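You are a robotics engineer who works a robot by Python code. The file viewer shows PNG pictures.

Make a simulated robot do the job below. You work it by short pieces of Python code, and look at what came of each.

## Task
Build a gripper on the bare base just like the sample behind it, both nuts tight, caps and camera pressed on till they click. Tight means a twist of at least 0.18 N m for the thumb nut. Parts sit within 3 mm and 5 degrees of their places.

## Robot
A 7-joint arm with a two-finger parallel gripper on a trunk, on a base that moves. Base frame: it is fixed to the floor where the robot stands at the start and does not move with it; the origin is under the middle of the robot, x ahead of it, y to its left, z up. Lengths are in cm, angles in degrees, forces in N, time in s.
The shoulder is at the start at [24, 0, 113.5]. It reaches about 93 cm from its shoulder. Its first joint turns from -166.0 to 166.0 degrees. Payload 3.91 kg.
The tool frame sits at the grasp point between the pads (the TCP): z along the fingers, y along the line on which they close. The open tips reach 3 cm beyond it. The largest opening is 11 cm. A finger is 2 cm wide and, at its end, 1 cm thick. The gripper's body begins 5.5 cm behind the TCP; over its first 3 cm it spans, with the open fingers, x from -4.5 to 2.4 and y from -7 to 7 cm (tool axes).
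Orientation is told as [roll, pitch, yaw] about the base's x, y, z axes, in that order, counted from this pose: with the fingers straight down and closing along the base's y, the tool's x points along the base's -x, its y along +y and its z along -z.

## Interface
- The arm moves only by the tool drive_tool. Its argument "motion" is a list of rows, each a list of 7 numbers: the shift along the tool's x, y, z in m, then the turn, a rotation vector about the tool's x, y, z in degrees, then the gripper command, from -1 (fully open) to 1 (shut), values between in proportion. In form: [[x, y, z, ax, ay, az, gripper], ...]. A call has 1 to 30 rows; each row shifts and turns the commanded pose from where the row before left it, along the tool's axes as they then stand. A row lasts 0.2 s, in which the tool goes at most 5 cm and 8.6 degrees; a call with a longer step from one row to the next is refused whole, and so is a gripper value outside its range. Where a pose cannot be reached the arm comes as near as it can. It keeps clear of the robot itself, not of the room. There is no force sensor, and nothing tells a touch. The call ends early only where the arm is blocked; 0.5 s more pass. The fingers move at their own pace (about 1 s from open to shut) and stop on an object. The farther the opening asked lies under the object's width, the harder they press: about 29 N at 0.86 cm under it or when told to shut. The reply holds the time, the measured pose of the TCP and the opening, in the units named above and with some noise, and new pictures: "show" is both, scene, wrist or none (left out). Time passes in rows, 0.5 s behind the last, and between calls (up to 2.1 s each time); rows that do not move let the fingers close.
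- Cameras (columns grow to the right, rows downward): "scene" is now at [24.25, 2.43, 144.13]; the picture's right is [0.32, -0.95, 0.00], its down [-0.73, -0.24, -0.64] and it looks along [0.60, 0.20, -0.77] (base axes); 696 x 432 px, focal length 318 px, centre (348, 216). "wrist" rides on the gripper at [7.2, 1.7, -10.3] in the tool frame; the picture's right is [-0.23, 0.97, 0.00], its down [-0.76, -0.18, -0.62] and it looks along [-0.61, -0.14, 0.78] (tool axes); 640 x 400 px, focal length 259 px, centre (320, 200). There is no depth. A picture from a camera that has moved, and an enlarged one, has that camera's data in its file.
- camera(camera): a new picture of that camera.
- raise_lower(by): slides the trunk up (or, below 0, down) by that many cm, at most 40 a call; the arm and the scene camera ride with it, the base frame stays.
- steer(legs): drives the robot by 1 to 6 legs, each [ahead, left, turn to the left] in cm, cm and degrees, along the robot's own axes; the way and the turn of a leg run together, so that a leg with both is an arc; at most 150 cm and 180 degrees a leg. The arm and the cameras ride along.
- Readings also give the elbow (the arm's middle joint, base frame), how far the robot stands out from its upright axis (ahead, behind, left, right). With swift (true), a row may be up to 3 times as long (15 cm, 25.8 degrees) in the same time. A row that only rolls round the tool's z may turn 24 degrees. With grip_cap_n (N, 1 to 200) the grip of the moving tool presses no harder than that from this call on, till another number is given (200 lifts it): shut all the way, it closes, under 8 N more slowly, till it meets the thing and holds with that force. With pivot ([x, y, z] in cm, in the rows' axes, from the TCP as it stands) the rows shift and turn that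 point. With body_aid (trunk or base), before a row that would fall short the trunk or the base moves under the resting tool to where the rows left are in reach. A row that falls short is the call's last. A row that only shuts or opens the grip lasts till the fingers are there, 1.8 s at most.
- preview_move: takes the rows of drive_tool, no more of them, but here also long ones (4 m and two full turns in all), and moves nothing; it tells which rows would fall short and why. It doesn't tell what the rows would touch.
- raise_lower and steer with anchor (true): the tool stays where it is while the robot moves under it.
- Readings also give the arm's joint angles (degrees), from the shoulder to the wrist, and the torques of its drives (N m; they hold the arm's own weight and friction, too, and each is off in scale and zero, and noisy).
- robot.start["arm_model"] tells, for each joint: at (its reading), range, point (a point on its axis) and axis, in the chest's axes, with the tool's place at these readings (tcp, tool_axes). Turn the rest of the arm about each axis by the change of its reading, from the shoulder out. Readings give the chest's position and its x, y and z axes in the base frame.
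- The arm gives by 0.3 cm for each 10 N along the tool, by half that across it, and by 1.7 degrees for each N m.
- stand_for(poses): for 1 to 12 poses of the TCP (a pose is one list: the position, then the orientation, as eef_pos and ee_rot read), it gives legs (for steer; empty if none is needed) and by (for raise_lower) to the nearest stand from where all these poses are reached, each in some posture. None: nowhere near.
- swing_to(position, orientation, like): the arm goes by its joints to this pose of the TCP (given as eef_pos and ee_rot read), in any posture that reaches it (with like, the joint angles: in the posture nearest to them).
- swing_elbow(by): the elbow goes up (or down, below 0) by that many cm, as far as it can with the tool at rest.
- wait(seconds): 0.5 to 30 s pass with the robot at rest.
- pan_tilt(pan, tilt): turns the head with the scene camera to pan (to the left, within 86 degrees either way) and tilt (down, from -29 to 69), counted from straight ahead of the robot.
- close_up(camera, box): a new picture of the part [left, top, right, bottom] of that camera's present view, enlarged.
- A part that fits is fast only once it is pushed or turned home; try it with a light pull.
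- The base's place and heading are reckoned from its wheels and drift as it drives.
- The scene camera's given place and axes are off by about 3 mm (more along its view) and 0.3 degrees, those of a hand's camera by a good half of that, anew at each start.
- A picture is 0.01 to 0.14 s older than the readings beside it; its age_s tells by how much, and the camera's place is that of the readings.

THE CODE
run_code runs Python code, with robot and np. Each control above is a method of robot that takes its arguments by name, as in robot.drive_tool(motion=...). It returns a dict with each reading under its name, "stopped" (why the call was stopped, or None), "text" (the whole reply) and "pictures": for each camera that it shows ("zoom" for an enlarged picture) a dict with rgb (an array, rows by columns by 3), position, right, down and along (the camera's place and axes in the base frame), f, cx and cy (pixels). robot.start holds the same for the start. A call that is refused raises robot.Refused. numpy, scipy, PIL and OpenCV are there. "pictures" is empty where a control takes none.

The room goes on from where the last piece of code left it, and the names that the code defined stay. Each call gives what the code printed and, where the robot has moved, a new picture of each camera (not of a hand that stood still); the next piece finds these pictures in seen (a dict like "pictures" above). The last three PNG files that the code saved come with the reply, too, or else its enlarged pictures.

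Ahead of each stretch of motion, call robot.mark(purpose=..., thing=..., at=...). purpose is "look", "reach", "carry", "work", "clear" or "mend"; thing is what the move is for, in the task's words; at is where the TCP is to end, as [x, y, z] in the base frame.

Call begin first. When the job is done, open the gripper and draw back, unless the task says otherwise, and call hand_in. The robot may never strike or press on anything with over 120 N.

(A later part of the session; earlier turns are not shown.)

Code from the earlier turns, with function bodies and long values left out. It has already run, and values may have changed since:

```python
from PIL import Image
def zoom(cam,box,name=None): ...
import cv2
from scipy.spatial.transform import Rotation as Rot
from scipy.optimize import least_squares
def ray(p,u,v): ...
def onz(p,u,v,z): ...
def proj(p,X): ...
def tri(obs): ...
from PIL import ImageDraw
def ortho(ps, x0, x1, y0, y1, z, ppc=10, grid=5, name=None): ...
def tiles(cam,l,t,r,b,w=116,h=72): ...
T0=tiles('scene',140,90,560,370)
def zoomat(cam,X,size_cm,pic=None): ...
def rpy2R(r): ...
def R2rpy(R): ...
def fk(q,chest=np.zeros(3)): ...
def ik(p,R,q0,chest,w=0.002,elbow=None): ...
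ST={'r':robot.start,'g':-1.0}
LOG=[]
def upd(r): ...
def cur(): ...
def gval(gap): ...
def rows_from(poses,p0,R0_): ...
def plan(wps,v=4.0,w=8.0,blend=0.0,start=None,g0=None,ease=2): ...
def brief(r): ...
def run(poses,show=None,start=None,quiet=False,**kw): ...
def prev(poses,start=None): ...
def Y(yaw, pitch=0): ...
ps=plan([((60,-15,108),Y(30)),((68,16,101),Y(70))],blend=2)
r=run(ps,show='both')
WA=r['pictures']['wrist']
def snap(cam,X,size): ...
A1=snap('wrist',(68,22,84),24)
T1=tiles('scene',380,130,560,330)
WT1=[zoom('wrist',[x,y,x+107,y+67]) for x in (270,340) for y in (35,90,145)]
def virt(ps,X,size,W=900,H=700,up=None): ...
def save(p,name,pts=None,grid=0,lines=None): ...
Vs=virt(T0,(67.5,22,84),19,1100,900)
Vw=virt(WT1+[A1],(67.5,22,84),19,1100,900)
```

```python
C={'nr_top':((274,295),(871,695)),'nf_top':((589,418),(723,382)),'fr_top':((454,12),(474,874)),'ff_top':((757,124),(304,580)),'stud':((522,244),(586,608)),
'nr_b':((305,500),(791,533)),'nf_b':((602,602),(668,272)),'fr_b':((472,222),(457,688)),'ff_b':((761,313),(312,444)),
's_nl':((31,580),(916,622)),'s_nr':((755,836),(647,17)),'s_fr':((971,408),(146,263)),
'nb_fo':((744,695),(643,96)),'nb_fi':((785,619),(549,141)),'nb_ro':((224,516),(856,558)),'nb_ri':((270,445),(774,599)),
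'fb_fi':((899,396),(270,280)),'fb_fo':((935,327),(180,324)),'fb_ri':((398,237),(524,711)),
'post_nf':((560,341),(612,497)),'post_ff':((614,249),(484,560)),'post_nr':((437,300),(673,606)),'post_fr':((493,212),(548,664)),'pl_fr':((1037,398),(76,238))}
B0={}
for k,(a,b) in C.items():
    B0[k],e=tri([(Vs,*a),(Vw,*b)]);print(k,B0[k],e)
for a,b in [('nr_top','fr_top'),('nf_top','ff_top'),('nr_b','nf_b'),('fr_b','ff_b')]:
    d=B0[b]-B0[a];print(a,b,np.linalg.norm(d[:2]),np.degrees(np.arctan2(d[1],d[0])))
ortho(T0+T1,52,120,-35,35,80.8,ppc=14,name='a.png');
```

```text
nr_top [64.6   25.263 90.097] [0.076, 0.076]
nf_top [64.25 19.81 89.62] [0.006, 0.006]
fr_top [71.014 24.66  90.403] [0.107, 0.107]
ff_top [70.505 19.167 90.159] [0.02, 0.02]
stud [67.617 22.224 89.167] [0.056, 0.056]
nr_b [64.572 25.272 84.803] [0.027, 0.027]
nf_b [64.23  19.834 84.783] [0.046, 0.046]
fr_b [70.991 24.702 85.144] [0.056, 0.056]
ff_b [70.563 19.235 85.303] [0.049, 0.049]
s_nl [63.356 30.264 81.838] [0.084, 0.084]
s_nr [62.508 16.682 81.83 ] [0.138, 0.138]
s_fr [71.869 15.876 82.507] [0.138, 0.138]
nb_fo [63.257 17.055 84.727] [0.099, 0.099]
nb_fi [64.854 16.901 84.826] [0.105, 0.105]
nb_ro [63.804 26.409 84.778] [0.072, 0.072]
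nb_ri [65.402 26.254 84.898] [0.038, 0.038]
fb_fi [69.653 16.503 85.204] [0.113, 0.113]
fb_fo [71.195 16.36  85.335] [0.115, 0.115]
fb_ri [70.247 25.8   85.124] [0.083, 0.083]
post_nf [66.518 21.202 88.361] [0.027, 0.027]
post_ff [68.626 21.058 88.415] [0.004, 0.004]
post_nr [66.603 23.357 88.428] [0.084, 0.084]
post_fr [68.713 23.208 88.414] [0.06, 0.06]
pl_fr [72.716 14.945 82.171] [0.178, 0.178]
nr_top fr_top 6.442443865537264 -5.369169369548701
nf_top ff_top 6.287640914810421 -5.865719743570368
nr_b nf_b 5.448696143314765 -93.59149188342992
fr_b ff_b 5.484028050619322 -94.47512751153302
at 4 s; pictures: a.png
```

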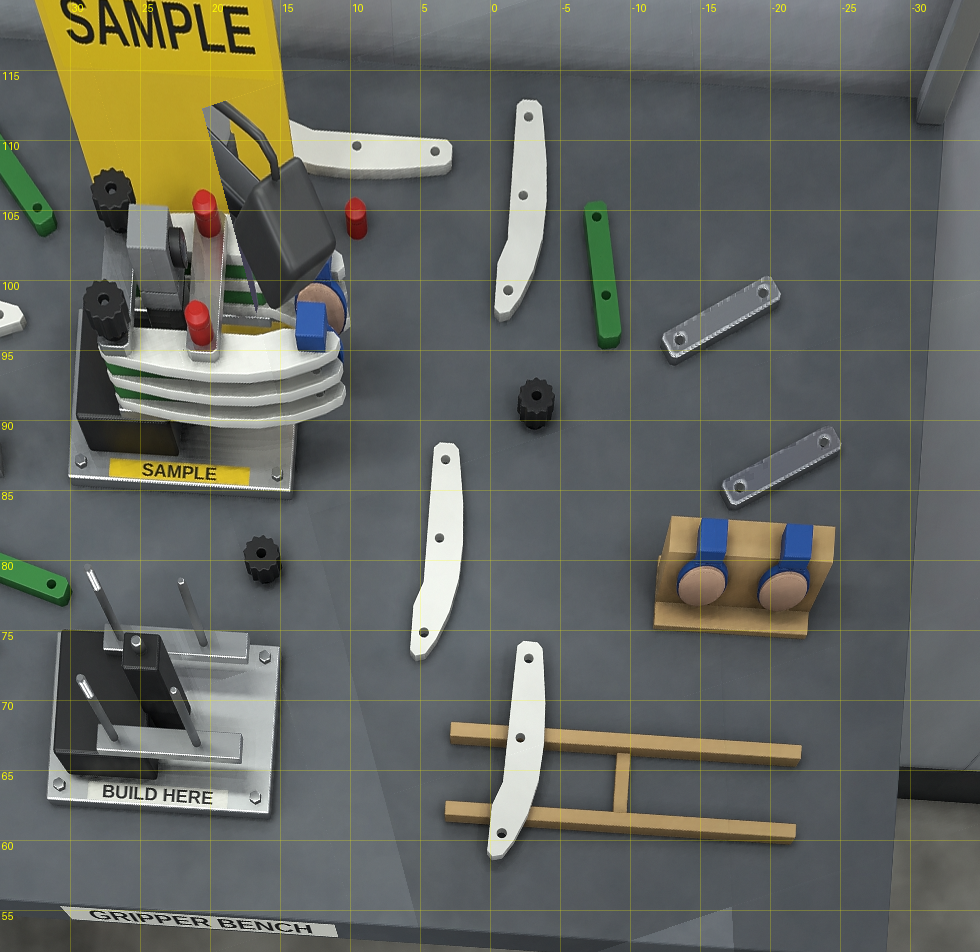

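```python
def prevw(wps):
    r=robot.preview_move(motion=rows_from([(np.array(p,float),R,-1) for p,R in wps],*cur()));return r['text']
for S in [(40,2),(40,-2),(36,6),(43,-2)]:
    o=np.array([S[0]-24,S[1],0])
    print(S,prevw([(np.array([66,22,98])-o,Y(160)),(np.array([64.2,19.8,96])-o,Y(266)),(np.array([64.2,19.8,88])-o,Y(266)),(np.array([64.3,13,92])-o,Y(266))]))
Vx=virt(T0+T1,(112,0,88),70,1100,800,up=(0,0,1));save(Vx,'a.png',grid=100)
save(zoom('scene',[380,0,696,196]),'b.png',grid=100)
```

```text
(40, 2) would fall short: row 4 (row 4: joint 4 at its end (1 is at the shoulder); short by 1.1 cm and 0.0 degrees; the last pose is in reach with the trunk moved by -10.0 cm; with body_aid the robot looks for a place from which the rows are in reach)
(40, -2) every row is in reach
(36, 6) every row is in reach
(43, -2) would fall short: row 4 (row 4: joint 4 at its end (1 is at the shoulder); short by 2.0 cm and 0.0 degrees; the last pose is in reach with the trunk moved by -10.0 cm; with body_aid the robot looks for a place from which the rows are in reach)
at 4 s; pictures: scene, wrist, a.png, b.png
```

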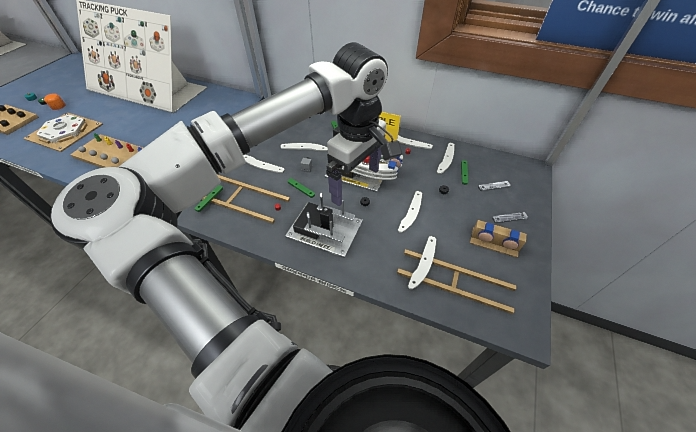

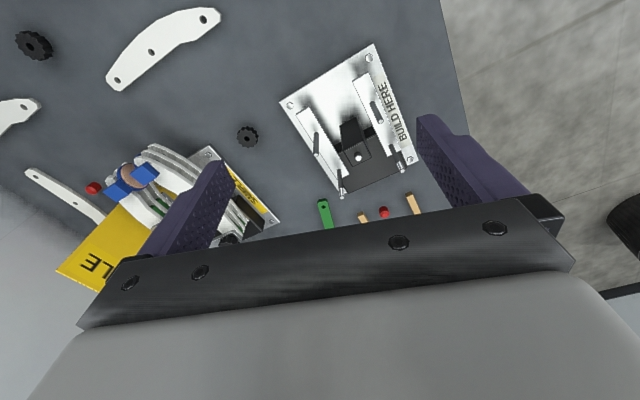

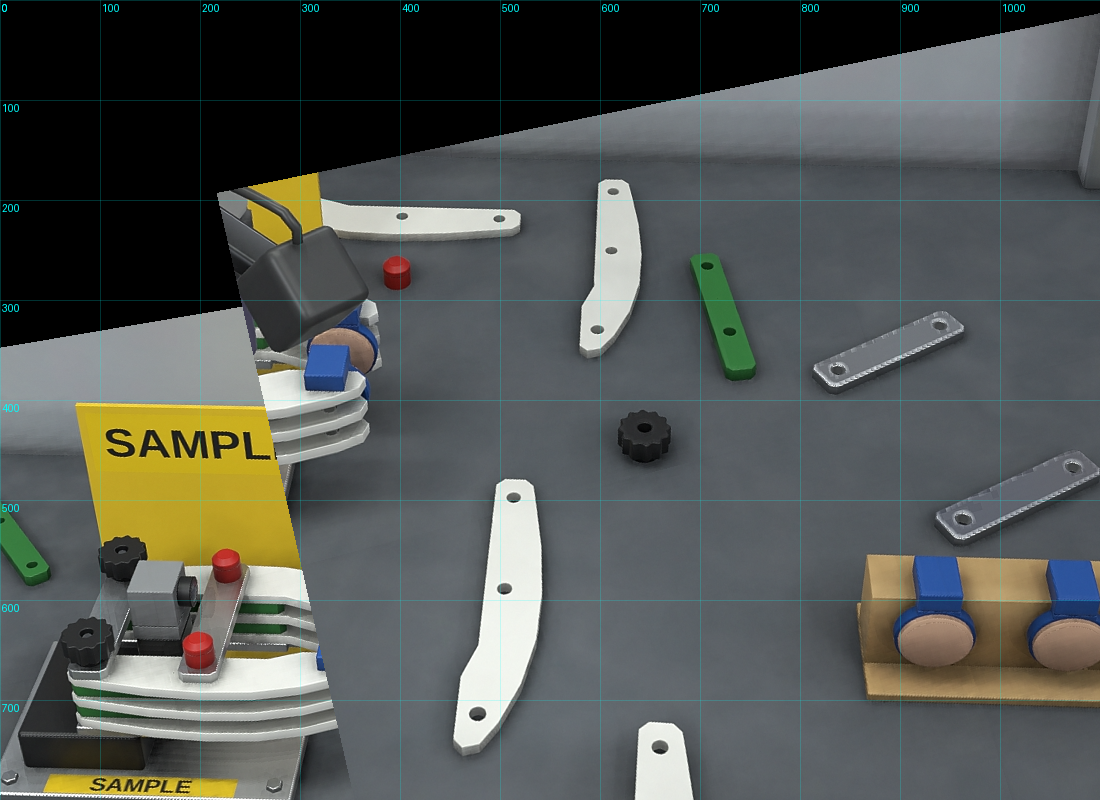

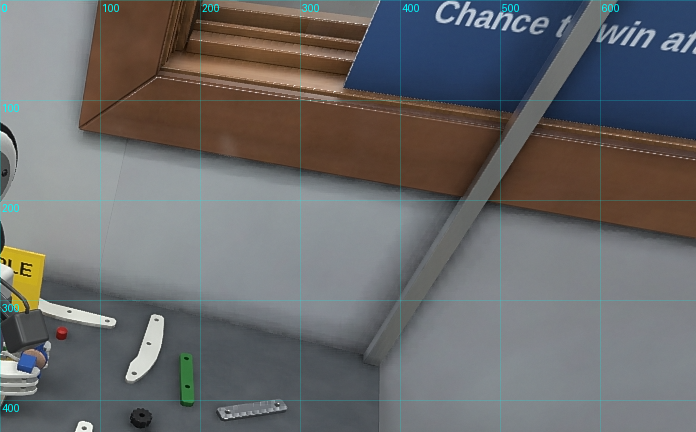

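```python
def virt(ps,X,size,W=900,H=700,up=None):
    ps=ps if isinstance(ps,list) else [ps]
    o=np.array(ps[0]['position'],float);a=np.array(X)-o;D=np.linalg.norm(a);a/=D
    dn=np.array(ps[0]['down']) if up is None else -np.array(up,float)
    rt=np.cross(dn,a);rt/=np.linalg.norm(rt);dn=np.cross(a,rt);f=W*D/size
    u,v=np.meshgrid(np.arange(W)+.5-W/2,np.arange(H)+.5-H/2)
    P=o+D*(a+u[...,None]/f*rt+v[...,None]/f*dn)
    out=np.zeros((H,W,3),np.uint8)
    for p in sorted(ps,key=lambda p:p['f']):
        uv=proj(p,P).astype(np.float32);h,w=p['rgb'].shape[:2]
        m=(uv[...,0]>2)&(uv[...,0]<w-2)&(uv[...,1]>2)&(uv[...,1]<h-2)
        if m.any(): out[m]=cv2.remap(np.ascontiguousarray(p['rgb']),uv[...,0]-.5,uv[...,1]-.5,cv2.INTER_CUBIC)[m]
    return dict(rgb=out,position=o,along=a,right=rt,down=dn,f=f,cx=W/2,cy=H/2)
print(T0[0]['position'],T1[0]['position'],T0[0]['along'],T1[0]['along'],ST['r']['text'])
Z=zoom('scene',[464,260,696,404]);save(Z,'a.png',grid=100)
Z2=zoom('scene',[490,130,606,202]);save(Z2,'b.png',grid=100)
```

```text
[ 24.25   2.43 144.13] [ 24.25   2.42 144.36] [ 0.602  0.202 -0.772] [ 0.602  0.202 -0.772] time: 4.1
eef_pos: [67.94, 16.09, 101.12]
ee_rot: [0.2, -0.2, 69.7]
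finger_gap: 11.03
joint angles: [-74.7, 94.4, 81.5, 109.1, 83.1, 96.8, 75.1]
joint torques: [0.93, 16.19, -8.35, -1.65, 0.0, 0.12, -0.08]
elbow: [36.91, 33.98, 117.26]
joints allow a turn about the tool's z of: [90.0, -250.0]
trunk travel left (down, up): [-65.0, 3.2]
robot x, y, heading: [-0.22, 0.11, 0.0]
stands out: [75.0, 34.0, 40.4, 34.0]
chest position: [14.01, -0.01, 113.78]
chest axes: [[1.0, 0.0, 0.0], [0.0, 1.0, 0.0], [0.0, 0.0, 1.0]]
head pan, tilt: [18.5, 50.6]
at 4 s; pictures: a.png, b.png
```

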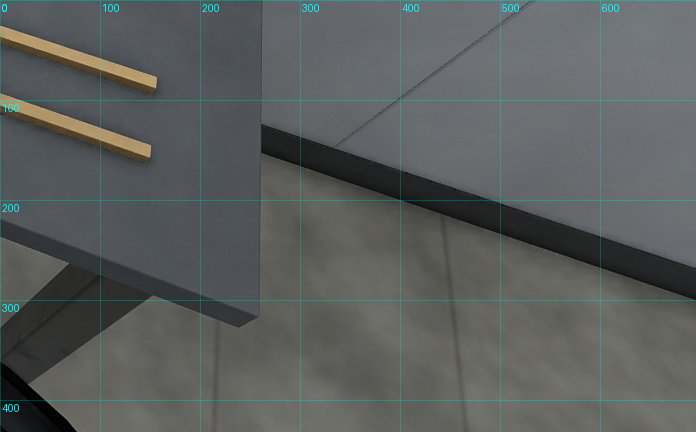

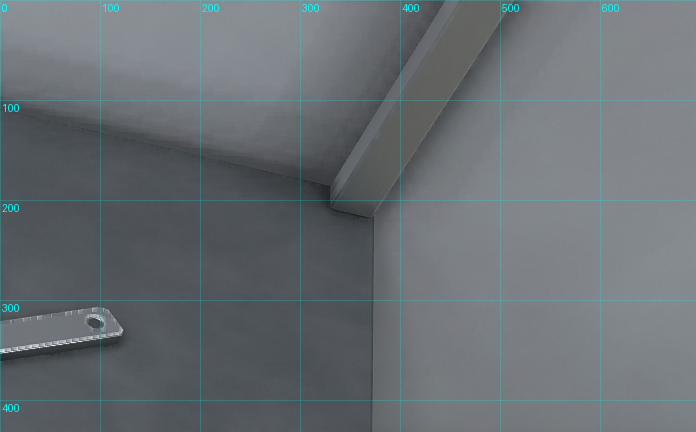

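```python
a=onz(Z,262,153,0);b=onz(Z,696,299,0);print(a,b,np.degrees(np.arctan2(*(a-b)[:2])))
for z in(80.5,81,81.5):
    c=onz(Z2,10,113,z);d=onz(Z2,330,186,z);print(z,c,d,onz(Z,258,317,z),onz(Z,0,219,z))
for y in(-30,8):print(y,a[0]+(y-a[1])*(a[0]-b[0])/(a[1]-b[1]))
```

```text
[112.225 -69.289   0.   ] [ 108.542 -126.602    0.   ] 3.6766523894936194
80.5 [114.313 -15.096  80.5  ] [113.436 -30.682  80.5  ] [ 51.618 -28.343  80.5  ] [ 52.724 -12.463  80.5  ]
81 [113.607 -14.959  81.   ] [112.738 -30.423  81.   ] [ 51.404 -28.102  81.   ] [ 52.501 -12.347  81.   ]
81.5 [112.902 -14.822  81.5  ] [112.04  -30.163  81.5  ] [ 51.19  -27.861  81.5  ] [ 52.278 -12.23   81.5  ]
-30 114.74939818022955
8 117.19119888146503
at 4 s; pictures: none, as the robot has not moved
```

```python
robot.mark(purpose='reach',thing='first white finger plate',at=[85,18,101])
r=upd(robot.steer(legs=[[17,2,0]]));print(r['text'])
WB=robot.camera(camera='wrist')['pictures']['wrist']
WT2=tiles2=[zoom('wrist',[x,y,x+107,y+67]) for x in (130,225,320,410) for y in (30,90,150)]
save(virt(WT2,(92,18,86),26,1100,800),'a.png',grid=100)
```

```text
time: 6.0
eef_pos: [84.33, 17.89, 101.06]
ee_rot: [0.2, -0.1, 69.8]
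finger_gap: 11.03
joint angles: [-74.6, 94.4, 81.5, 109.1, 83.0, 96.8, 75.1]
joint torques: [1.32, 16.32, -7.93, -1.3, 0.06, 0.01, -0.12]
elbow: [53.43, 35.47, 116.78]
trunk travel left (down, up): [-65.2, 3.0]
robot x, y, heading: [16.23, 2.11, 0.1]
stands out: [75.0, 34.0, 40.3, 34.0]
chest position: [30.32, 1.93, 113.77]
chest axes: [[1.0, 0.0007, 0.0004], [-0.0007, 1.0, 0.0], [-0.0004, 0.0, 1.0]]
head pan, tilt: [18.5, 50.6]
at 6 s; pictures: scene, wrist, a.png
```

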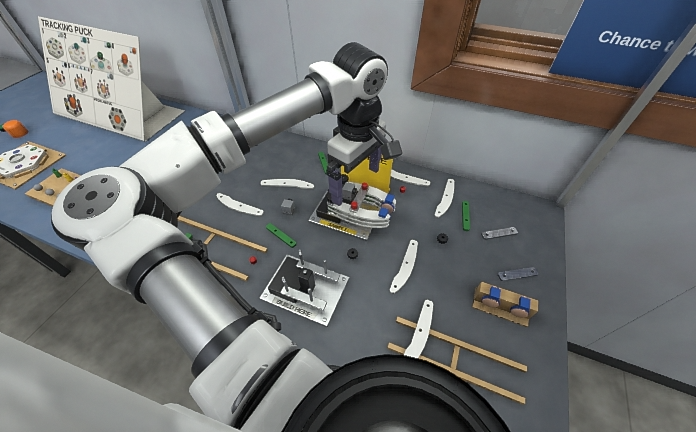

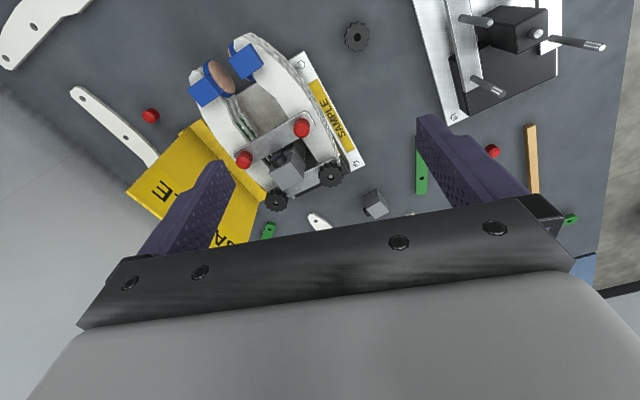

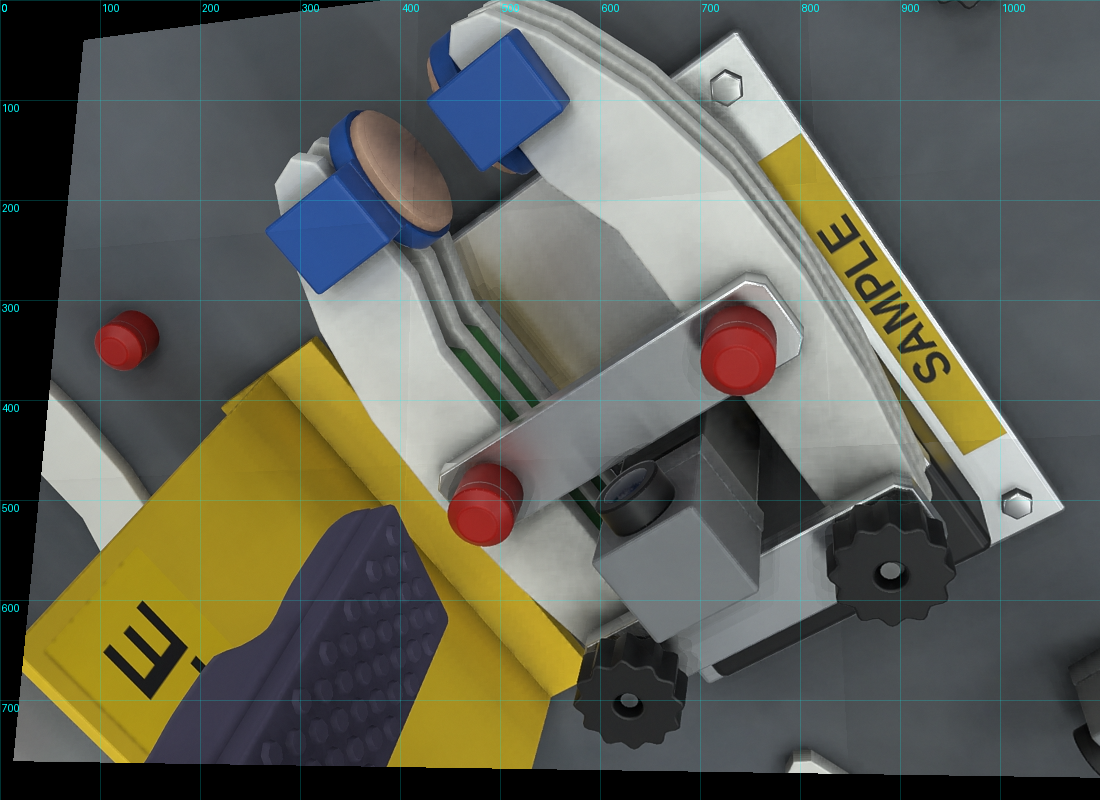

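```python
T2=tiles('scene',200,140,560,380)
WT2+=[zoom('wrist',[x,y,x+107,y+67]) for x in (330,420,520) for y in (0,60)]+[zoom('wrist',[x,y,x+107,y+67]) for x in (0,60,200) for y in (0,70)]
Vs2=virt(T2,(67.5,22,84),21,1100,900);save(Vs2,'a.png',grid=100)
Vw2=virt(WT2,(68.5,23,85),19,1100,900);save(Vw2,'b.png',grid=100)
Vs3=virt(T2,(91,19,86),22,1100,800);save(Vs3,'c.png',grid=100)
```

```text
at 6 s; pictures: a.png, b.png, c.png
```

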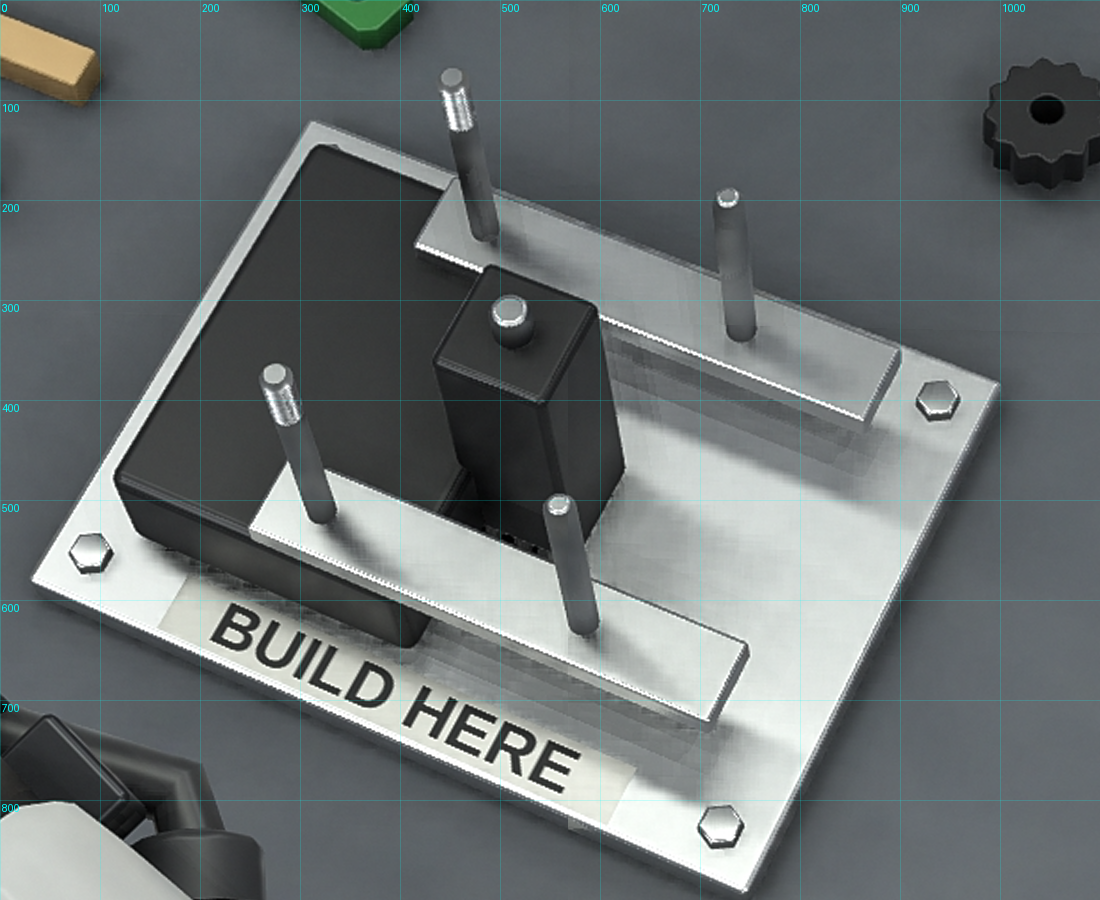

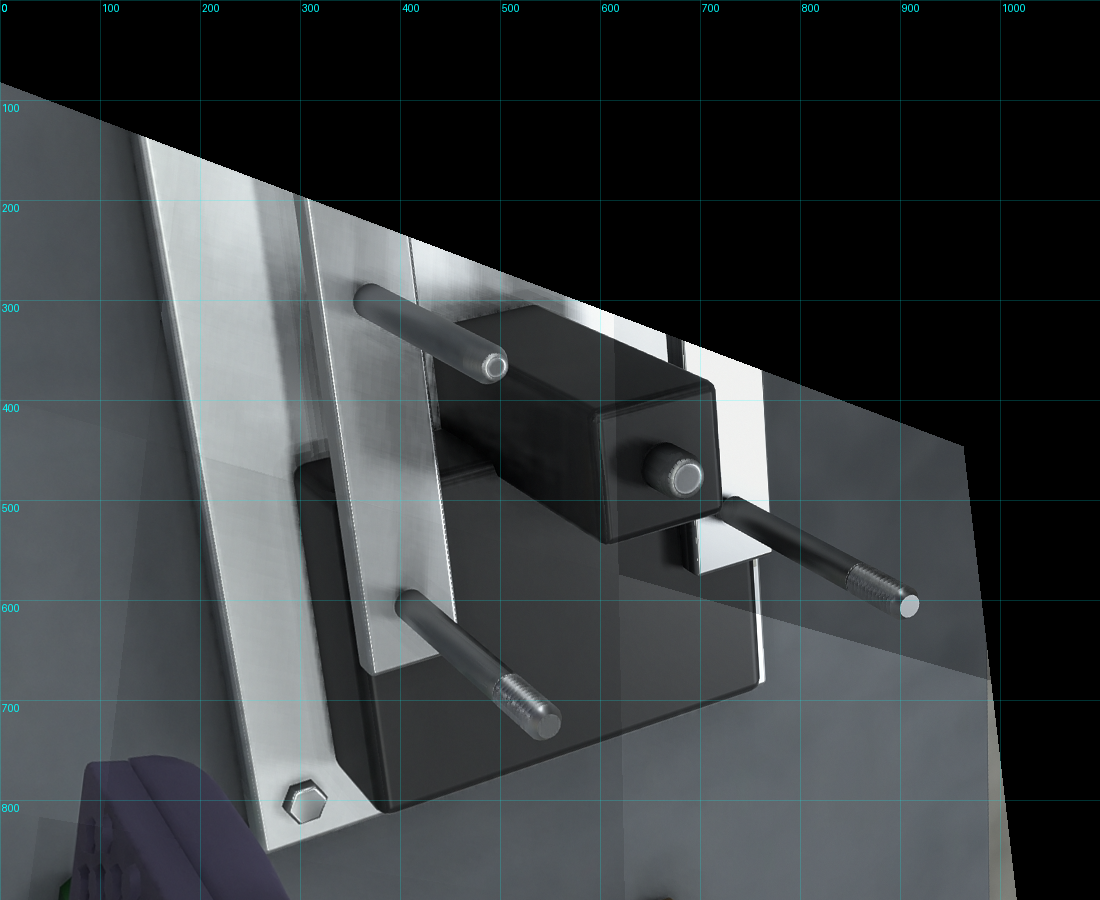

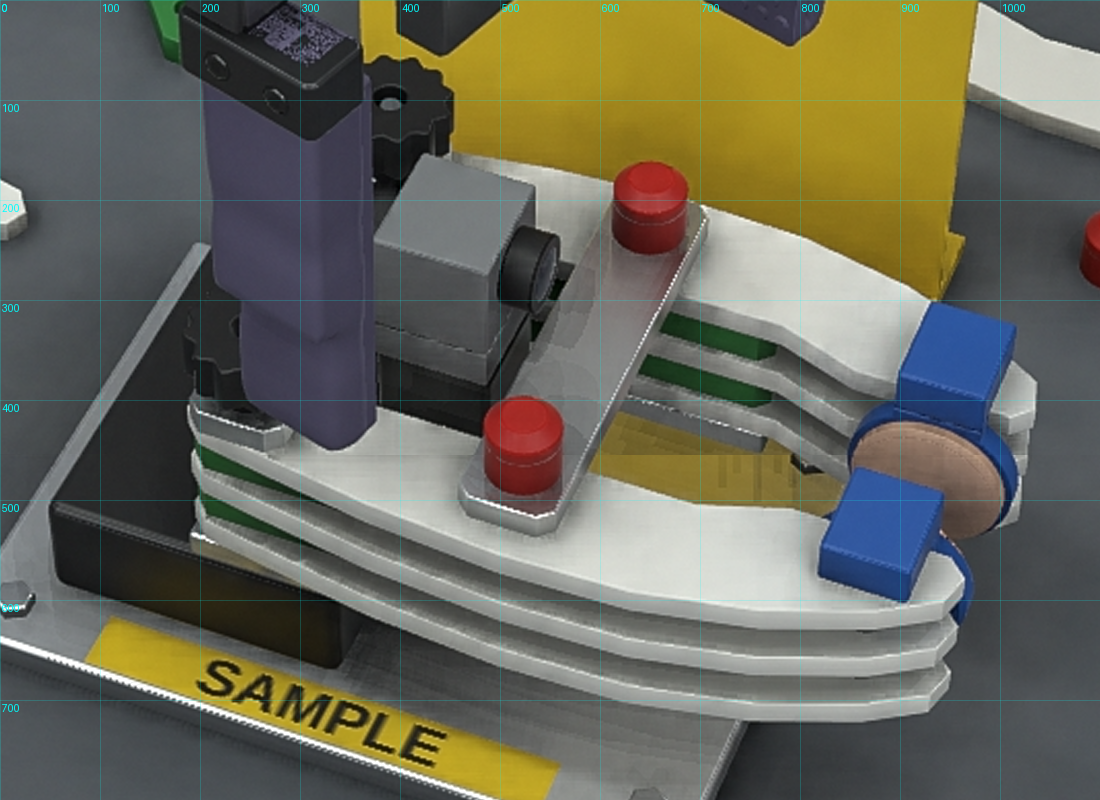

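```python
from scipy.ndimage import map_coordinates, gaussian_filter
def gray(p):
    if '_g' not in p: p['_g']=gaussian_filter(p['rgb'].astype(float).mean(2),1.0)
    return p['_g']
def samp(p,X,img=None):
    uv=proj(p,X);return map_coordinates(gray(p) if img is None else img,[uv[...,1]-.5,uv[...,0]-.5],order=1,mode='nearest')
def fit_circle(p,X0,r,search=0.4,sign=1,R=np.eye(3),dr=0.04,img=None):
    """circle of radius r in the plane through X0 with axes R; sign 1: brighter outside"""
    th=np.linspace(0,2*np.pi,48,endpoint=False);E=np.cos(th)[:,None]*R[:,0]+np.sin(th)[:,None]*R[:,1]
    c=np.array(X0,float)
    for s,n in((search,41),(search/15,17)):
        g=np.linspace(-s,s,n);G=c+g[:,None,None]*R[:,0]+g[None,:,None]*R[:,1]
        d=samp(p,G[:,:,None]+E*(r+dr),img)-samp(p,G[:,:,None]+E*(r-dr),img)
        d=np.abs(d) if sign==0 else d*sign
        sc=(np.sign(d)*np.abs(d)**.6).mean(-1);i,j=np.unravel_index(sc.argmax(),sc.shape);c=G[i,j]
    return c,sc.max()
def best(ps,X):
    b=None
    for p in ps:
        if (np.array(X)-p['position'])@p['along']<=0: continue
        u,v=proj(p,X);h,w=p['rgb'].shape[:2];m=min(u,v,w-u,h-v)
        if m>5 and(b is None or m>b[0]):b=(m,p)
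    return b and b[1]
holes={'W2r':(87,3.2),'W2m':(81.5,3.7),'W2t':(74.8,4.8),'W4r':(109.2,4),'W4m':(109.6,9.6),'W3r':(111.6,-2.7),'W3m':(106,-2.3),'W3t':(99.3,-1.2),
'W5r':(94.7,47.2),'W5m':(96.3,41.8),'W5t':(97.6,35.1),'W6r':(84.3,43.6),'W6m':(84.8,49.2),'W6t':(85.9,55.9)}
HX={k:onz(T0[0],*proj(T0[0],np.array([*v,80.8])),81.5) for k,v in holes.items()}
p=best(T2,HX['W2m'])
for r_ in(.28,.3,.32,.34,.36,.38):print(r_,fit_circle(p,HX['W2m'],r_,1.0))
HO={};ims=[]
for nm,ps in(('s0',T0),('s1',T2),('w1',WT2)):
    row=[]
    for k,X in HX.items():
        p=best(ps,X)
        if p is None: row.append(np.zeros((70,70,3),np.uint8));continue
        c,sc=fit_circle(p,X,.33,.9);HO[nm,k]=(p,*proj(p,c),sc)
        row.append(ortho(p,c[0]-.7,c[0]+.7001,c[1]-.7,c[1]+.7001,c[2],ppc=50))
    ims.append(np.hstack(row))
    print(nm,{k:round(HO[nm,k][3],1) for k in HX if (nm,k) in HO})
save(np.vstack(ims),'a.png')
```

```text
0.28 (array([80.75 ,  3.613, 81.5  ]), np.float64(11.695445260212352))
0.3 (array([80.775,  3.613, 81.5  ]), np.float64(13.54342524509616))
0.32 (array([80.775,  3.613, 81.5  ]), np.float64(14.641244794060446))
0.34 (array([80.783,  3.613, 81.5  ]), np.float64(14.475914084539554))
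0.36 (array([80.783,  3.613, 81.5  ]), np.float64(13.236621336924044))
0.38 (array([80.791,  3.613, 81.5  ]), np.float64(10.934278355323078))
s0 {'W2r': np.float64(12.9), 'W2m': np.float64(13.9), 'W2t': np.float64(15.1), 'W4r': np.float64(10.6), 'W4m': np.float64(10.5), 'W3r': np.float64(10.2), 'W3m': np.float64(10.6), 'W3t': np.float64(11.3), 'W5r': np.float64(10.8), 'W5m': np.float64(10.9), 'W5t': np.float64(11.3), 'W6r': np.float64(12.1), 'W6m': np.float64(11.9), 'W6t': np.float64(11.2)}
s1 {'W2r': np.float64(13.8), 'W2m': np.float64(14.7), 'W2t': np.float64(16.1), 'W4r': np.float64(11.8), 'W4m': np.float64(12.0), 'W3r': np.float64(11.1), 'W3m': np.float64(11.8), 'W3t': np.float64(13.0), 'W5r': np.float64(12.1), 'W5m': np.float64(12.1), 'W5t': np.float64(12.7), 'W6r': np.float64(13.6), 'W6m': np.float64(13.0), 'W6t': np.float64(12.6)}
w1 {'W4r': np.float64(14.9), 'W3m': np.float64(14.8)}
at 6 s; pictures: a.png
```

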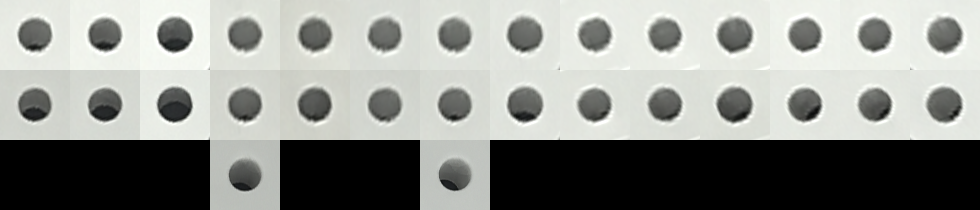

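```python
OBS=[] # (shot, picture, u, v, name, sigma_px)
for k,(a,b) in C.items():
    OBS.append(('s0',Vs,*a,k,2.));OBS.append(('w0',Vw,*b,k,2.))
for k,a in {'nr_top':(275,374),'nf_top':(559,504),'fr_top':(452,77),'ff_top':(728,197),'stud':(510,311),'nr_b':(322,511),'nf_b':(584,623),'fr_b':(485,229),'ff_b':(741,329),
  's_nl':(90,551),'s_nr':(720,824),'s_fr':(938,399),'nb_fo':(709,721),'nb_fi':(748,644),'nb_ro':(249,527),'fb_fi':(864,420),'fb_fo':(900,348),'fb_ri':(415,245),'pl_fr':(1000,385)}.items(): OBS.append(('s1',Vs2,*a,k,2.))
for k,a in {'nr_top':(909,605),'fr_top':(547,724),'ff_top':(495,366),'stud':(686,479),'fr_b':(411,604),'ff_b':(369,299),'s_fl':(309,804),'nb_ro':(771,551),'nb_ri':(698,573),'fb_ro':(375,673)}.items(): OBS.append(('w1',Vw2,*a,k,2.))
for (nm,k),(p,u,v,sc) in HO.items(): OBS.append((nm,p,u,v,k,.7))
OBS=[o for o in OBS if not o[4].startswith('post')]
SH={'s0':('scene',0,T0[0]),'w0':('wrist',0,WA),'s1':('scene',1,T2[0]),'w1':('wrist',1,WB)}
def camR(p): 
    U,_,Vt=np.linalg.svd(np.array([p['right'],p['down'],p['along']]).T);return U@Vt
def basepts(b):
    # local: u across (far +), v toward the rear, w up; origin midway between the front pins at the bars' top
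    a,s,hr,hf,hs,vs,sx,sv0,sv1,sz,bw,bf,br=b[4:17]
    L={'stud':(0,vs,hs),'pl_fr':(b[17],b[18],b[19])}
    for n,g in(('n',-1),('f',1)):
        L[n+'r_top']=(g*a,s,hr);L[n+'f_top']=(g*a,0,hf);L[n+'r_b']=(g*a,s,0);L[n+'f_b']=(g*a,0,0)
        L['s_'+n+'l']=(g*sx,sv0,sz);L['s_'+n+'r']=(g*sx,sv1,sz)
        L[n+'b_fo']=(g*(a+bw),bf,0);L[n+'b_fi']=(g*(a-bw),bf,0);L[n+'b_ro']=(g*(a+bw),br,0);L[n+'b_ri']=(g*(a-bw),br,0)
    R=Rot.from_euler('z',b[3],degrees=True).as_matrix()
    return {k:R@np.array(v)+b[:3] for k,v in L.items()}
par={'scene':np.zeros(6),'wrist':np.zeros(6),'st0':np.zeros(3),'base':np.array([67.4,19.5,84.8,-4,3.2,5.5,5.3,4.9,4.2,2.7,4.8,10.5,-3.2,-3,.8,-2.8,6.5,5.6,-4.1,-3.2]),'zW':np.array([81.5])}
sig={'scene':np.array([.3,.3,.5,.3,.3,.3]),'wrist':np.array([.18,.18,.25,.18,.18,.18]),'st0':np.array([.5,.5,.3])}
for k in SH: par['n'+k]=np.zeros(6);sig['n'+k]=np.array([.03]*3+[.06]*3)
for k,X in HX.items():par[k]=X[:2].copy()
def corr(shot,P):
    cam,st,p=SH[shot];R=camR(p);o=np.array(p['position'],float);d=P[cam]+P['n'+shot]
    o2=o+R@d[:3];Q=R@Rot.from_rotvec(d[3:],degrees=True).as_matrix()@R.T
    if st!=1:
        s=P['st%d'%st];Z_=Rot.from_euler('z',s[2],degrees=True).as_matrix();o2=Z_@(o2-o)+o+[s[0],s[1],0];Q=Z_@Q
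    return o2,Q
def points(P):
    X=basepts(P['base'])
    for k in HX:X[k]=np.array([*P[k],P['zW'][0]])
    for k in P:
        if k.startswith('P_'):X[k]=P[k]
    return X
def solve(par,extra=None):
    keys=list(par);n=np.cumsum([0]+[len(par[k]) for k in keys])
    un=lambda x:{k:x[n[i]:n[i+1]] for i,k in enumerate(keys)}
    def f(x,det=False):
        P=un(x);X=points(P);cs={s:corr(s,P) for s in SH};r=[]
        for s,p,u,v,k,sg in OBS:
            o,Q=cs[s];r.append((proj(p,np.array(p['position'])+Q.T@(X[k]-o))-(u,v))/sg)
        if det:return r
        r+= [P[k]/sig[k] for k in sig]
        if extra:r+=extra(P,X)
        return np.concatenate(r)
    s=least_squares(f,np.concatenate([par[k] for k in keys]),loss='soft_l1',f_scale=2)
    sd=un(np.sqrt(np.diag(np.linalg.pinv(s.jac.T@s.jac))))
    res=f(s.x,True);print('rms',np.sqrt(np.mean(np.square(res))),[(o[0],o[4],r.round(1)) for o,r in zip(OBS,res) if np.abs(r).max()>2])
    return un(s.x),sd
PAR,SD=solve(par)
for k in PAR:
    if k not in HX:print(k,PAR[k],SD[k])
X=points(PAR)
for w in('W2','W3','W5','W6'):print(w,X[w+'m'],np.linalg.norm(X[w+'r']-X[w+'m']),np.linalg.norm(X[w+'t']-X[w+'m']))
```

```text
rms 0.3682412596360549 []
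scene [-0.187  0.337  0.293  0.042 -0.163 -0.134] [0.21  0.216 0.489 0.109 0.136 0.142]
wrist [-0.087  0.065 -0.144 -0.039 -0.065 -0.009] [0.175 0.167 0.247 0.119 0.122 0.133]
st0 [-0.214 -0.038 -0.007] [0.176 0.071 0.073]
base [67.508 19.994 83.933 -3.601  3.39   5.587  5.423  4.873  4.229  2.794  4.968 10.54  -3.38  -2.905  0.84  -2.935  6.694  5.89  -4.316 -3.207] [0.201 0.219 0.405 0.168 0.035 0.06  0.062 0.06  0.06  0.038 0.053 0.115 0.041 0.047 0.012 0.034 0.072 0.094 0.06  0.138]
zW [80.566] [0.447]
ns0 [ 0.01   0.007  0.007 -0.02  -0.009 -0.002] [0.029 0.029 0.028 0.046 0.05  0.052]
nw0 [ 0.008  0.033 -0.03  -0.044 -0.001  0.008] [0.029 0.033 0.032 0.06  0.055 0.056]
ns1 [-0.012 -0.004 -0.006  0.022  0.003 -0.004] [0.029 0.029 0.028 0.047 0.05  0.052]
nw1 [-0.011 -0.031  0.027  0.039 -0.006 -0.009] [0.029 0.033 0.032 0.059 0.054 0.055]
W2 [81.041  3.978 80.566] 5.599087850476346 6.813998043882559
W3 [105.448  -1.899  80.566] 5.606677922407573 6.8469460961204645
W5 [95.531 42.096 80.566] 5.565037157695425 6.799733231127068
W6 [84.125 49.402 80.566] 5.564590857765118 6.781757246812056
at 6 s; pictures: none, as the robot has not moved
```

```python
def fix(p,cam,shot=None):
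    """picture with the calibrated mounting"""
    q=dict(p);R=camR(p);d=PAR[cam]+(PAR['n'+shot] if shot else 0)
    q['position']=np.array(p['position'],float)+R@d[:3];R2=R@Rot.from_rotvec(d[3:],degrees=True).as_matrix()
    q['right'],q['down'],q['along']=R2.T;return q
for s,(pos,rot) in {'w0':([67.94,16.09,101.12],[.2,-.2,69.7]),'w1':([84.33,17.89,101.06],[.2,-.1,69.8]),'ws':([41.3,-37.9,113.26],[-.1,-.1,.1])}.items():
    p=SH[s][2] if s in SH else robot.start['pictures']['wrist'];R=rpy2R(rot)
    print(s,R.T@(np.array(p['position'])-pos),(R.T@camR(p)).T.ravel())
p_,R_=cur()
F=[fix(zoom('wrist',b),'wrist') for b in([170,140,277,207],[385,95,492,162])]
ims=[]
for f_,s in zip(F,(-1,1)):
    save(f_,'a.png' if s<0 else 'b.png',grid=100,lines=[[p_+R_@np.array(v) for v in[(1,s*5.515,0),(1,s*5.515,3),(-1,s*5.515,3),(-1,s*5.515,0)]],[p_+R_@np.array(v) for v in[(1,s*5.515,3),(1,s*6.515,3),(1,s*6.515,1)]]])
T2f=[fix(p,'scene','s1') for p in T2]
def local(ps,O,ex,z,u0,u1,v0,v1,ppc=50,name=None,ey=None,marks=None,lines=None):
    """rectified view in a part's plane: picture right = ex, up = ey"""
    ex=np.array(ex,float);ex/=np.linalg.norm(ex);ey=np.cross([0,0,1],ex) if ey is None else np.array(ey);n=np.cross(ex,ey)
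    W=int((u1-u0)*ppc);H=int((v1-v0)*ppc);u,v=np.meshgrid(u0+(np.arange(W)+.5)/ppc,v1-(np.arange(H)+.5)/ppc)
    X=np.array(O)+n*z+u[...,None]*ex+v[...,None]*ey;out=np.zeros((H,W,3),np.uint8)
    for p in sorted(ps if isinstance(ps,list) else [ps],key=lambda p:p['f']):
        uv=proj(p,X).astype(np.float32);h,w=p['rgb'].shape[:2];m=(uv[...,0]>2)&(uv[...,0]<w-2)&(uv[...,1]>2)&(uv[...,1]<h-2)
        if m.any():out[m]=cv2.remap(np.ascontiguousarray(p['rgb']),uv[...,0]-.5,uv[...,1]-.5,cv2.INTER_CUBIC)[m]
    I=Image.fromarray(out);d=ImageDraw.Draw(I,'RGBA')
    for a in range(int(np.ceil(u0)),int(u1)+1):x=(a-u0)*ppc;d.line([(x,0),(x,H)],fill=(0,255,255,60));d.text((x+2,2),str(a),fill=(0,255,255,255))
    for a in range(int(np.ceil(v0)),int(v1)+1):y=(v1-a)*ppc;d.line([(0,y),(W,y)],fill=(0,255,255,60));d.text((2,y+2),str(a),fill=(0,255,255,255))
    for m in (marks or []):
        x,y=(m[0]-u0)*ppc-.5,(v1-m[1])*ppc-.5;r=m[2]*ppc;d.ellipse([x-r,y-r,x+r,y+r],outline=(255,0,255,255))
    for L in (lines or []):d.line([((a-u0)*ppc-.5,(v1-b)*ppc-.5) for a,b in L],fill=(255,0,255,255))
    if name:I.save(name)
    return np.array(I)
a=local(T2f,X['W2m'],X['W2r']-X['W2m'],0,-10,8,-3,3,60)
b=local(T2f,X['W6m'],X['W6r']-X['W6m'],0,-10,8,-3,3,60)
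save(np.vstack([a,b]),'c.png')
```

```text
w0 [  7.371   1.582 -10.08 ] [-0.227  0.974 -0.001 -0.763 -0.178 -0.621 -0.605 -0.141  0.783]
w1 [  7.294   1.693 -10.357] [-0.228  0.974  0.    -0.761 -0.178 -0.624 -0.607 -0.142  0.782]
ws [  7.079   1.624 -10.305] [-0.23   0.973 -0.002 -0.762 -0.181 -0.622 -0.605 -0.142  0.783]
at 6 s; pictures: a.png, b.png, c.png
```

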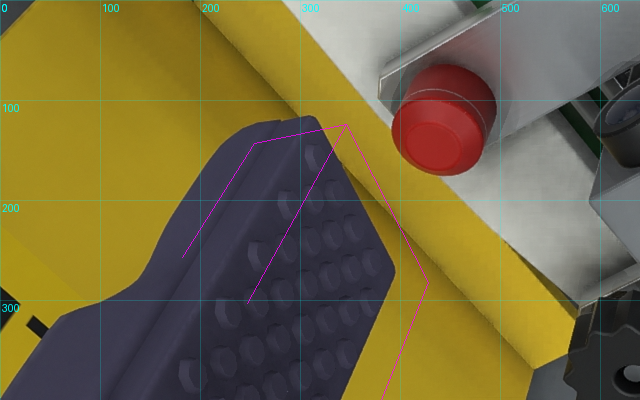

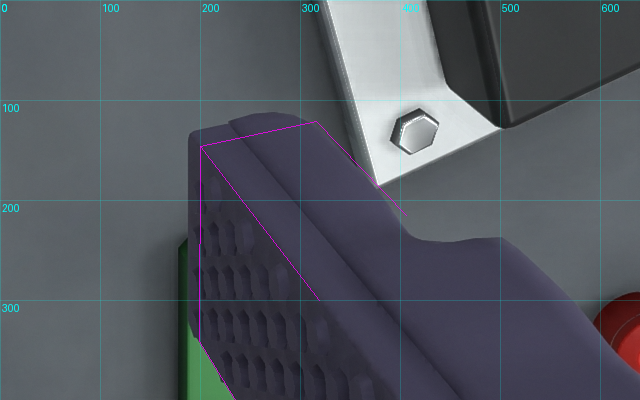

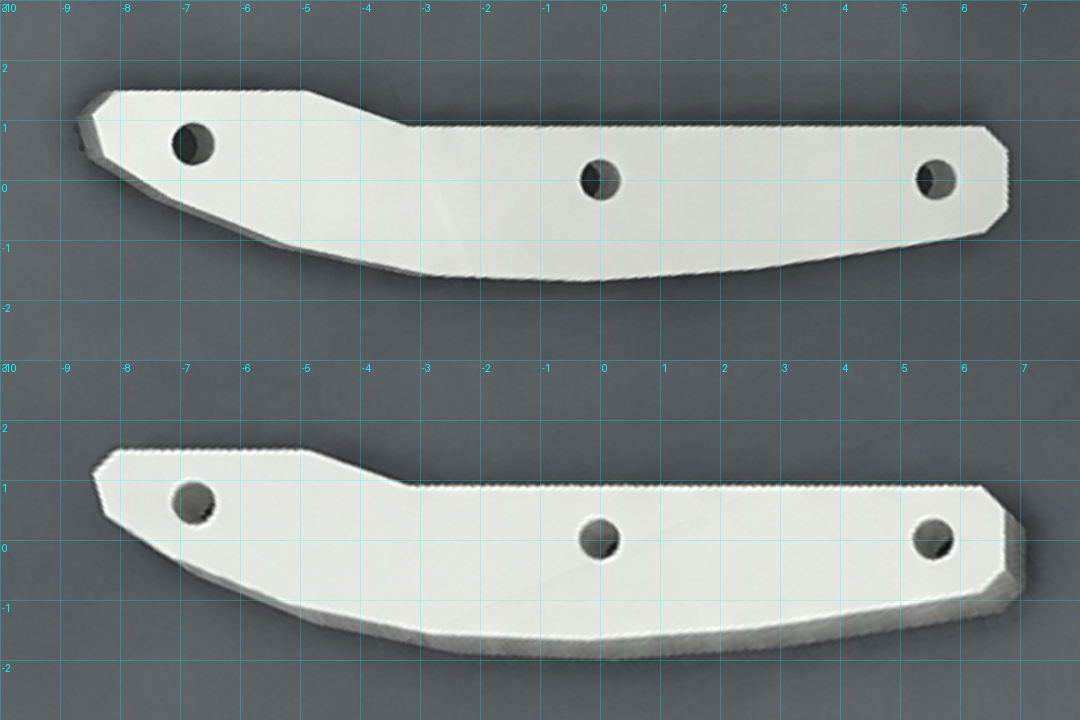

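```python
MM=[]
def note_mount(r,p):
    R=rpy2R(r['ee_rot']);MM.append((R.T@(np.array(p['position'])-r['eef_pos']),R.T@camR(p)))
note_mount(robot.start,robot.start['pictures']['wrist']);note_mount(LOG[0],WA);note_mount(LOG[1],WB)
MOUNT={'m':np.array([7.22,1.68,-10.28]),'M':Rot.from_matrix(np.array([m[1] for m in MM])).mean().as_matrix()}
print(MOUNT['M'].T)
def toolof(p):
    R=camR(p)@MOUNT['M'].T;return np.array(p['position'])-R@MOUNT['m'],R
def cur():
    p=robot.camera(camera='wrist')['pictures']['wrist'];ST['w']=p;return toolof(p)
def yawof(ex): return float(np.degrees(np.arctan2(-ex[1],-ex[0])))
def unit(v): v=np.array(v,float);return v/np.linalg.norm(v)
_run=run
def run(poses,**kw):
    r=_run(poses,quiet=True,**kw);p,R=cur();note_mount(r,ST['w'])
    print('t',r['time'],'tcp',p.round(2),'rpy',R2rpy(R).round(2),'err',(p-poses[-1][0]).round(2),Rot.from_matrix(poses[-1][1].T@R).as_rotvec(degrees=True).round(2),'gap',r['finger_gap'],'q',r['joint angles'],'stop',r['stopped'])
    return r
ZT=80.0
ex=unit(X['W6r']-X['W6m']);ey=np.cross([0,0,1],ex);G=X['W6m']-0.5*ex-0.4*ey;G[2]=ZT+3.1;yw=yawof(ex);print(G,yw)
ps=plan([((84.3,40,99.5),Y(82),gval(5.5)),(G+[0,0,6],Y(yw),gval(4.4))],blend=1.0)
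robot.mark(purpose='reach',thing='first white finger plate',at=list(G))
r=run(ps)
```

```text
[[-0.228  0.974 -0.001]
 [-0.762 -0.179 -0.622]
 [-0.606 -0.142  0.783]]
[83.766 49.932 83.1  ] 85.49279451279915
t 9.2 tcp [83.86 49.92 89.01] rpy [ 0.03  0.14 85.25] err [ 0.1  -0.01 -0.09] [-0.03  0.14  0.24] gap 4.39 q [-79.5, 86.2, 90.9, 63.1, 92.9, 87.7, 111.2] stop None
at 9 s; pictures: scene, wrist
```

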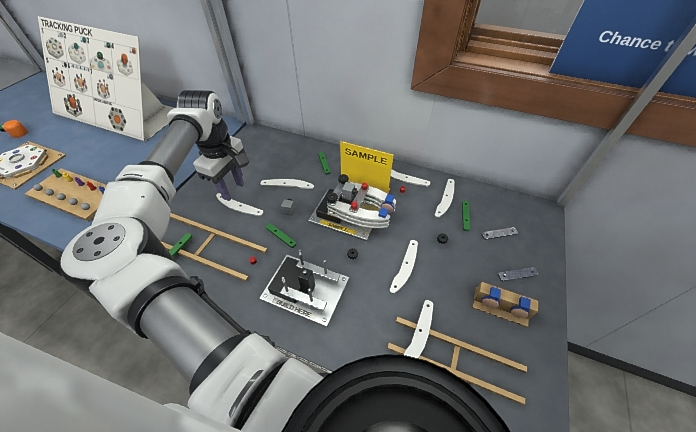

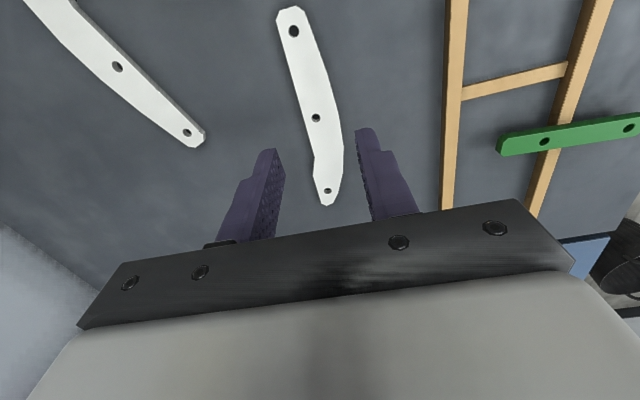

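```python
def wz(X,size=0):
    """sharpest wrist enlargement round X (raw pose)"""
    return zoomat('wrist',X,size,ST['w'])
cur();SH['w2']=('wrist',1,ST['w']);PAR['nw2']=np.zeros(6)
for k in SH: sig['n'+k]=np.array([.01]*3+[.02]*3)
for k in('W6r','W6m','W6t','W5r','W5m'):
    p=wz(X[k]);c,sc=fit_circle(p,X[k],.34,.6);print(k,c-X[k],sc);OBS.append(('w2',p,*proj(p,c),k,.7))
PAR,SD=solve(PAR)
for k in('scene','wrist','st0','base','zW'):print(k,PAR[k],SD[k])
X=points(PAR)
for w in('W2','W3','W5','W6'):print(w,X[w+'m'],np.linalg.norm(X[w+'r']-X[w+'m']),np.linalg.norm(X[w+'t']-X[w+'m']))
T3=tiles('scene',140,120,560,330)
p_,R_=cur();TP3=(p_,R_)
F2=[zoom('wrist',b) for b in([215,135,322,202],[315,115,422,182])]
for f_,s in zip(F2,(-1,1)):
    save(fix(f_,'wrist'),'a.png' if s<0 else 'b.png',grid=100,pts=[p_+R_@np.array(v) for v in[(1,s*2.2,3),(-1,s*2.2,3),(1,s*3.2,3),(1,s*2.2,0),(-1,s*2.2,0)]])
```

```text
W6r [-0.05   0.205  0.   ] 19.859773471121546
W6m [-0.06  0.17  0.  ] 18.340890983072637
W6t [-0.08   0.125  0.   ] 15.702426199390842
W5r [-0.165  0.19   0.   ] 15.629325604836263
W5m [-0.18  0.23  0.  ] 15.90532479456528
rms 0.43755765508246247 []
scene [-0.252  0.405  0.104  0.078 -0.179 -0.097] [0.18  0.179 0.197 0.076 0.104 0.083]
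wrist [-0.062  0.07  -0.113 -0.107 -0.07   0.021] [0.165 0.164 0.228 0.108 0.099 0.107]
st0 [-0.278  0.017 -0.023] [0.047 0.043 0.036]
base [67.459 20.116 83.835 -3.632  3.401  5.608  5.439  4.884  4.245  2.801  4.983 10.589 -3.386 -2.919  0.843 -2.943  6.723  5.894 -4.331 -3.191] [0.163 0.165 0.233 0.128 0.01  0.021 0.028 0.033 0.042 0.027 0.018 0.037 0.024 0.035 0.009 0.017 0.023 0.072 0.042 0.132]
zW [80.46] [0.224]
W2 [81.028  4.036 80.46 ] 5.620727754069121 6.839573795973872
W3 [105.535  -1.873  80.46 ] 5.621031597300183 6.882089818760329
W5 [95.615 42.299 80.46 ] 5.5970613493032815 6.824230258691428
W6 [84.183 49.653 80.46 ] 5.602549574776929 6.828824528598039
at 9 s; pictures: a.png, b.png
```

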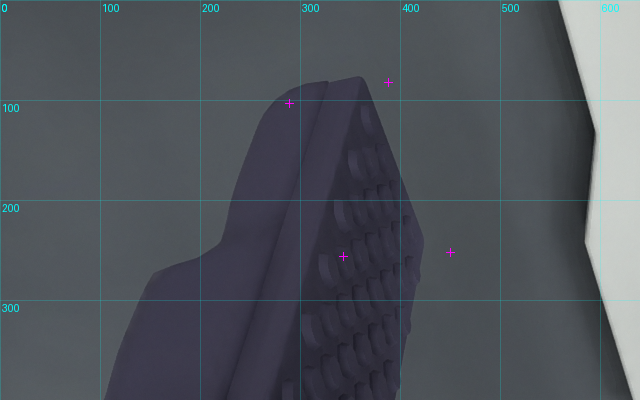

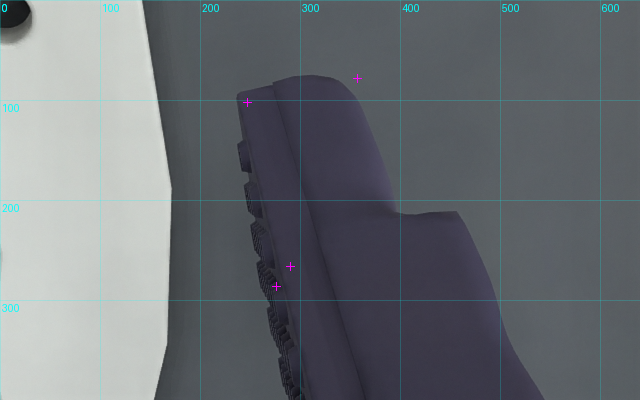

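```python
Fraw=[dict(f_,position=WB['position'],right=WB['right'],down=WB['down'],along=WB['along']) for f_ in F]
FO=[(Fraw[0],11.03,-1,1,(316,114)),(Fraw[0],11.03,-1,-1,(397,271)),(Fraw[1],11.03,1,1,(188,131)),(Fraw[1],11.03,1,-1,(189,331)),(F2[0],4.39,-1,1,(363,75)),(F2[0],4.39,-1,-1,(425,240)),(F2[1],4.39,1,1,(236,93))]
def ff(x):
    r=[]
    for p,g,s,a,uv in FO:
        t,R=toolof(p);r.append(proj(fix(p,'wrist'),t+R@(np.array([a*x[4],s*(g/2+x[3]),3])+x[:3]))-uv)
    return np.concatenate(r)
s=least_squares(ff,[0,0,0,.07,1]);print(s.x,s.fun.round(1),np.sqrt(np.diag(np.linalg.inv(s.jac.T@s.jac)))*1.5)
print([m[0].round(2) for m in MM])
```

```text
[ 0.075 -0.174  0.138  0.089  0.987] [-1.2  1.4  2.   2.  -0.5 -0.5 -0.7 -5.7 -0.1  0.9  1.   3.3 -0.2 -0.8] [0.025 0.007 0.047 0.015 0.007]
[array([  7.08,   1.62, -10.31]), array([  7.37,   1.58, -10.08]), array([  7.29,   1.69, -10.36]), array([  7.28,   1.71, -10.18])]
at 9 s; pictures: none, as the robot has not moved
```

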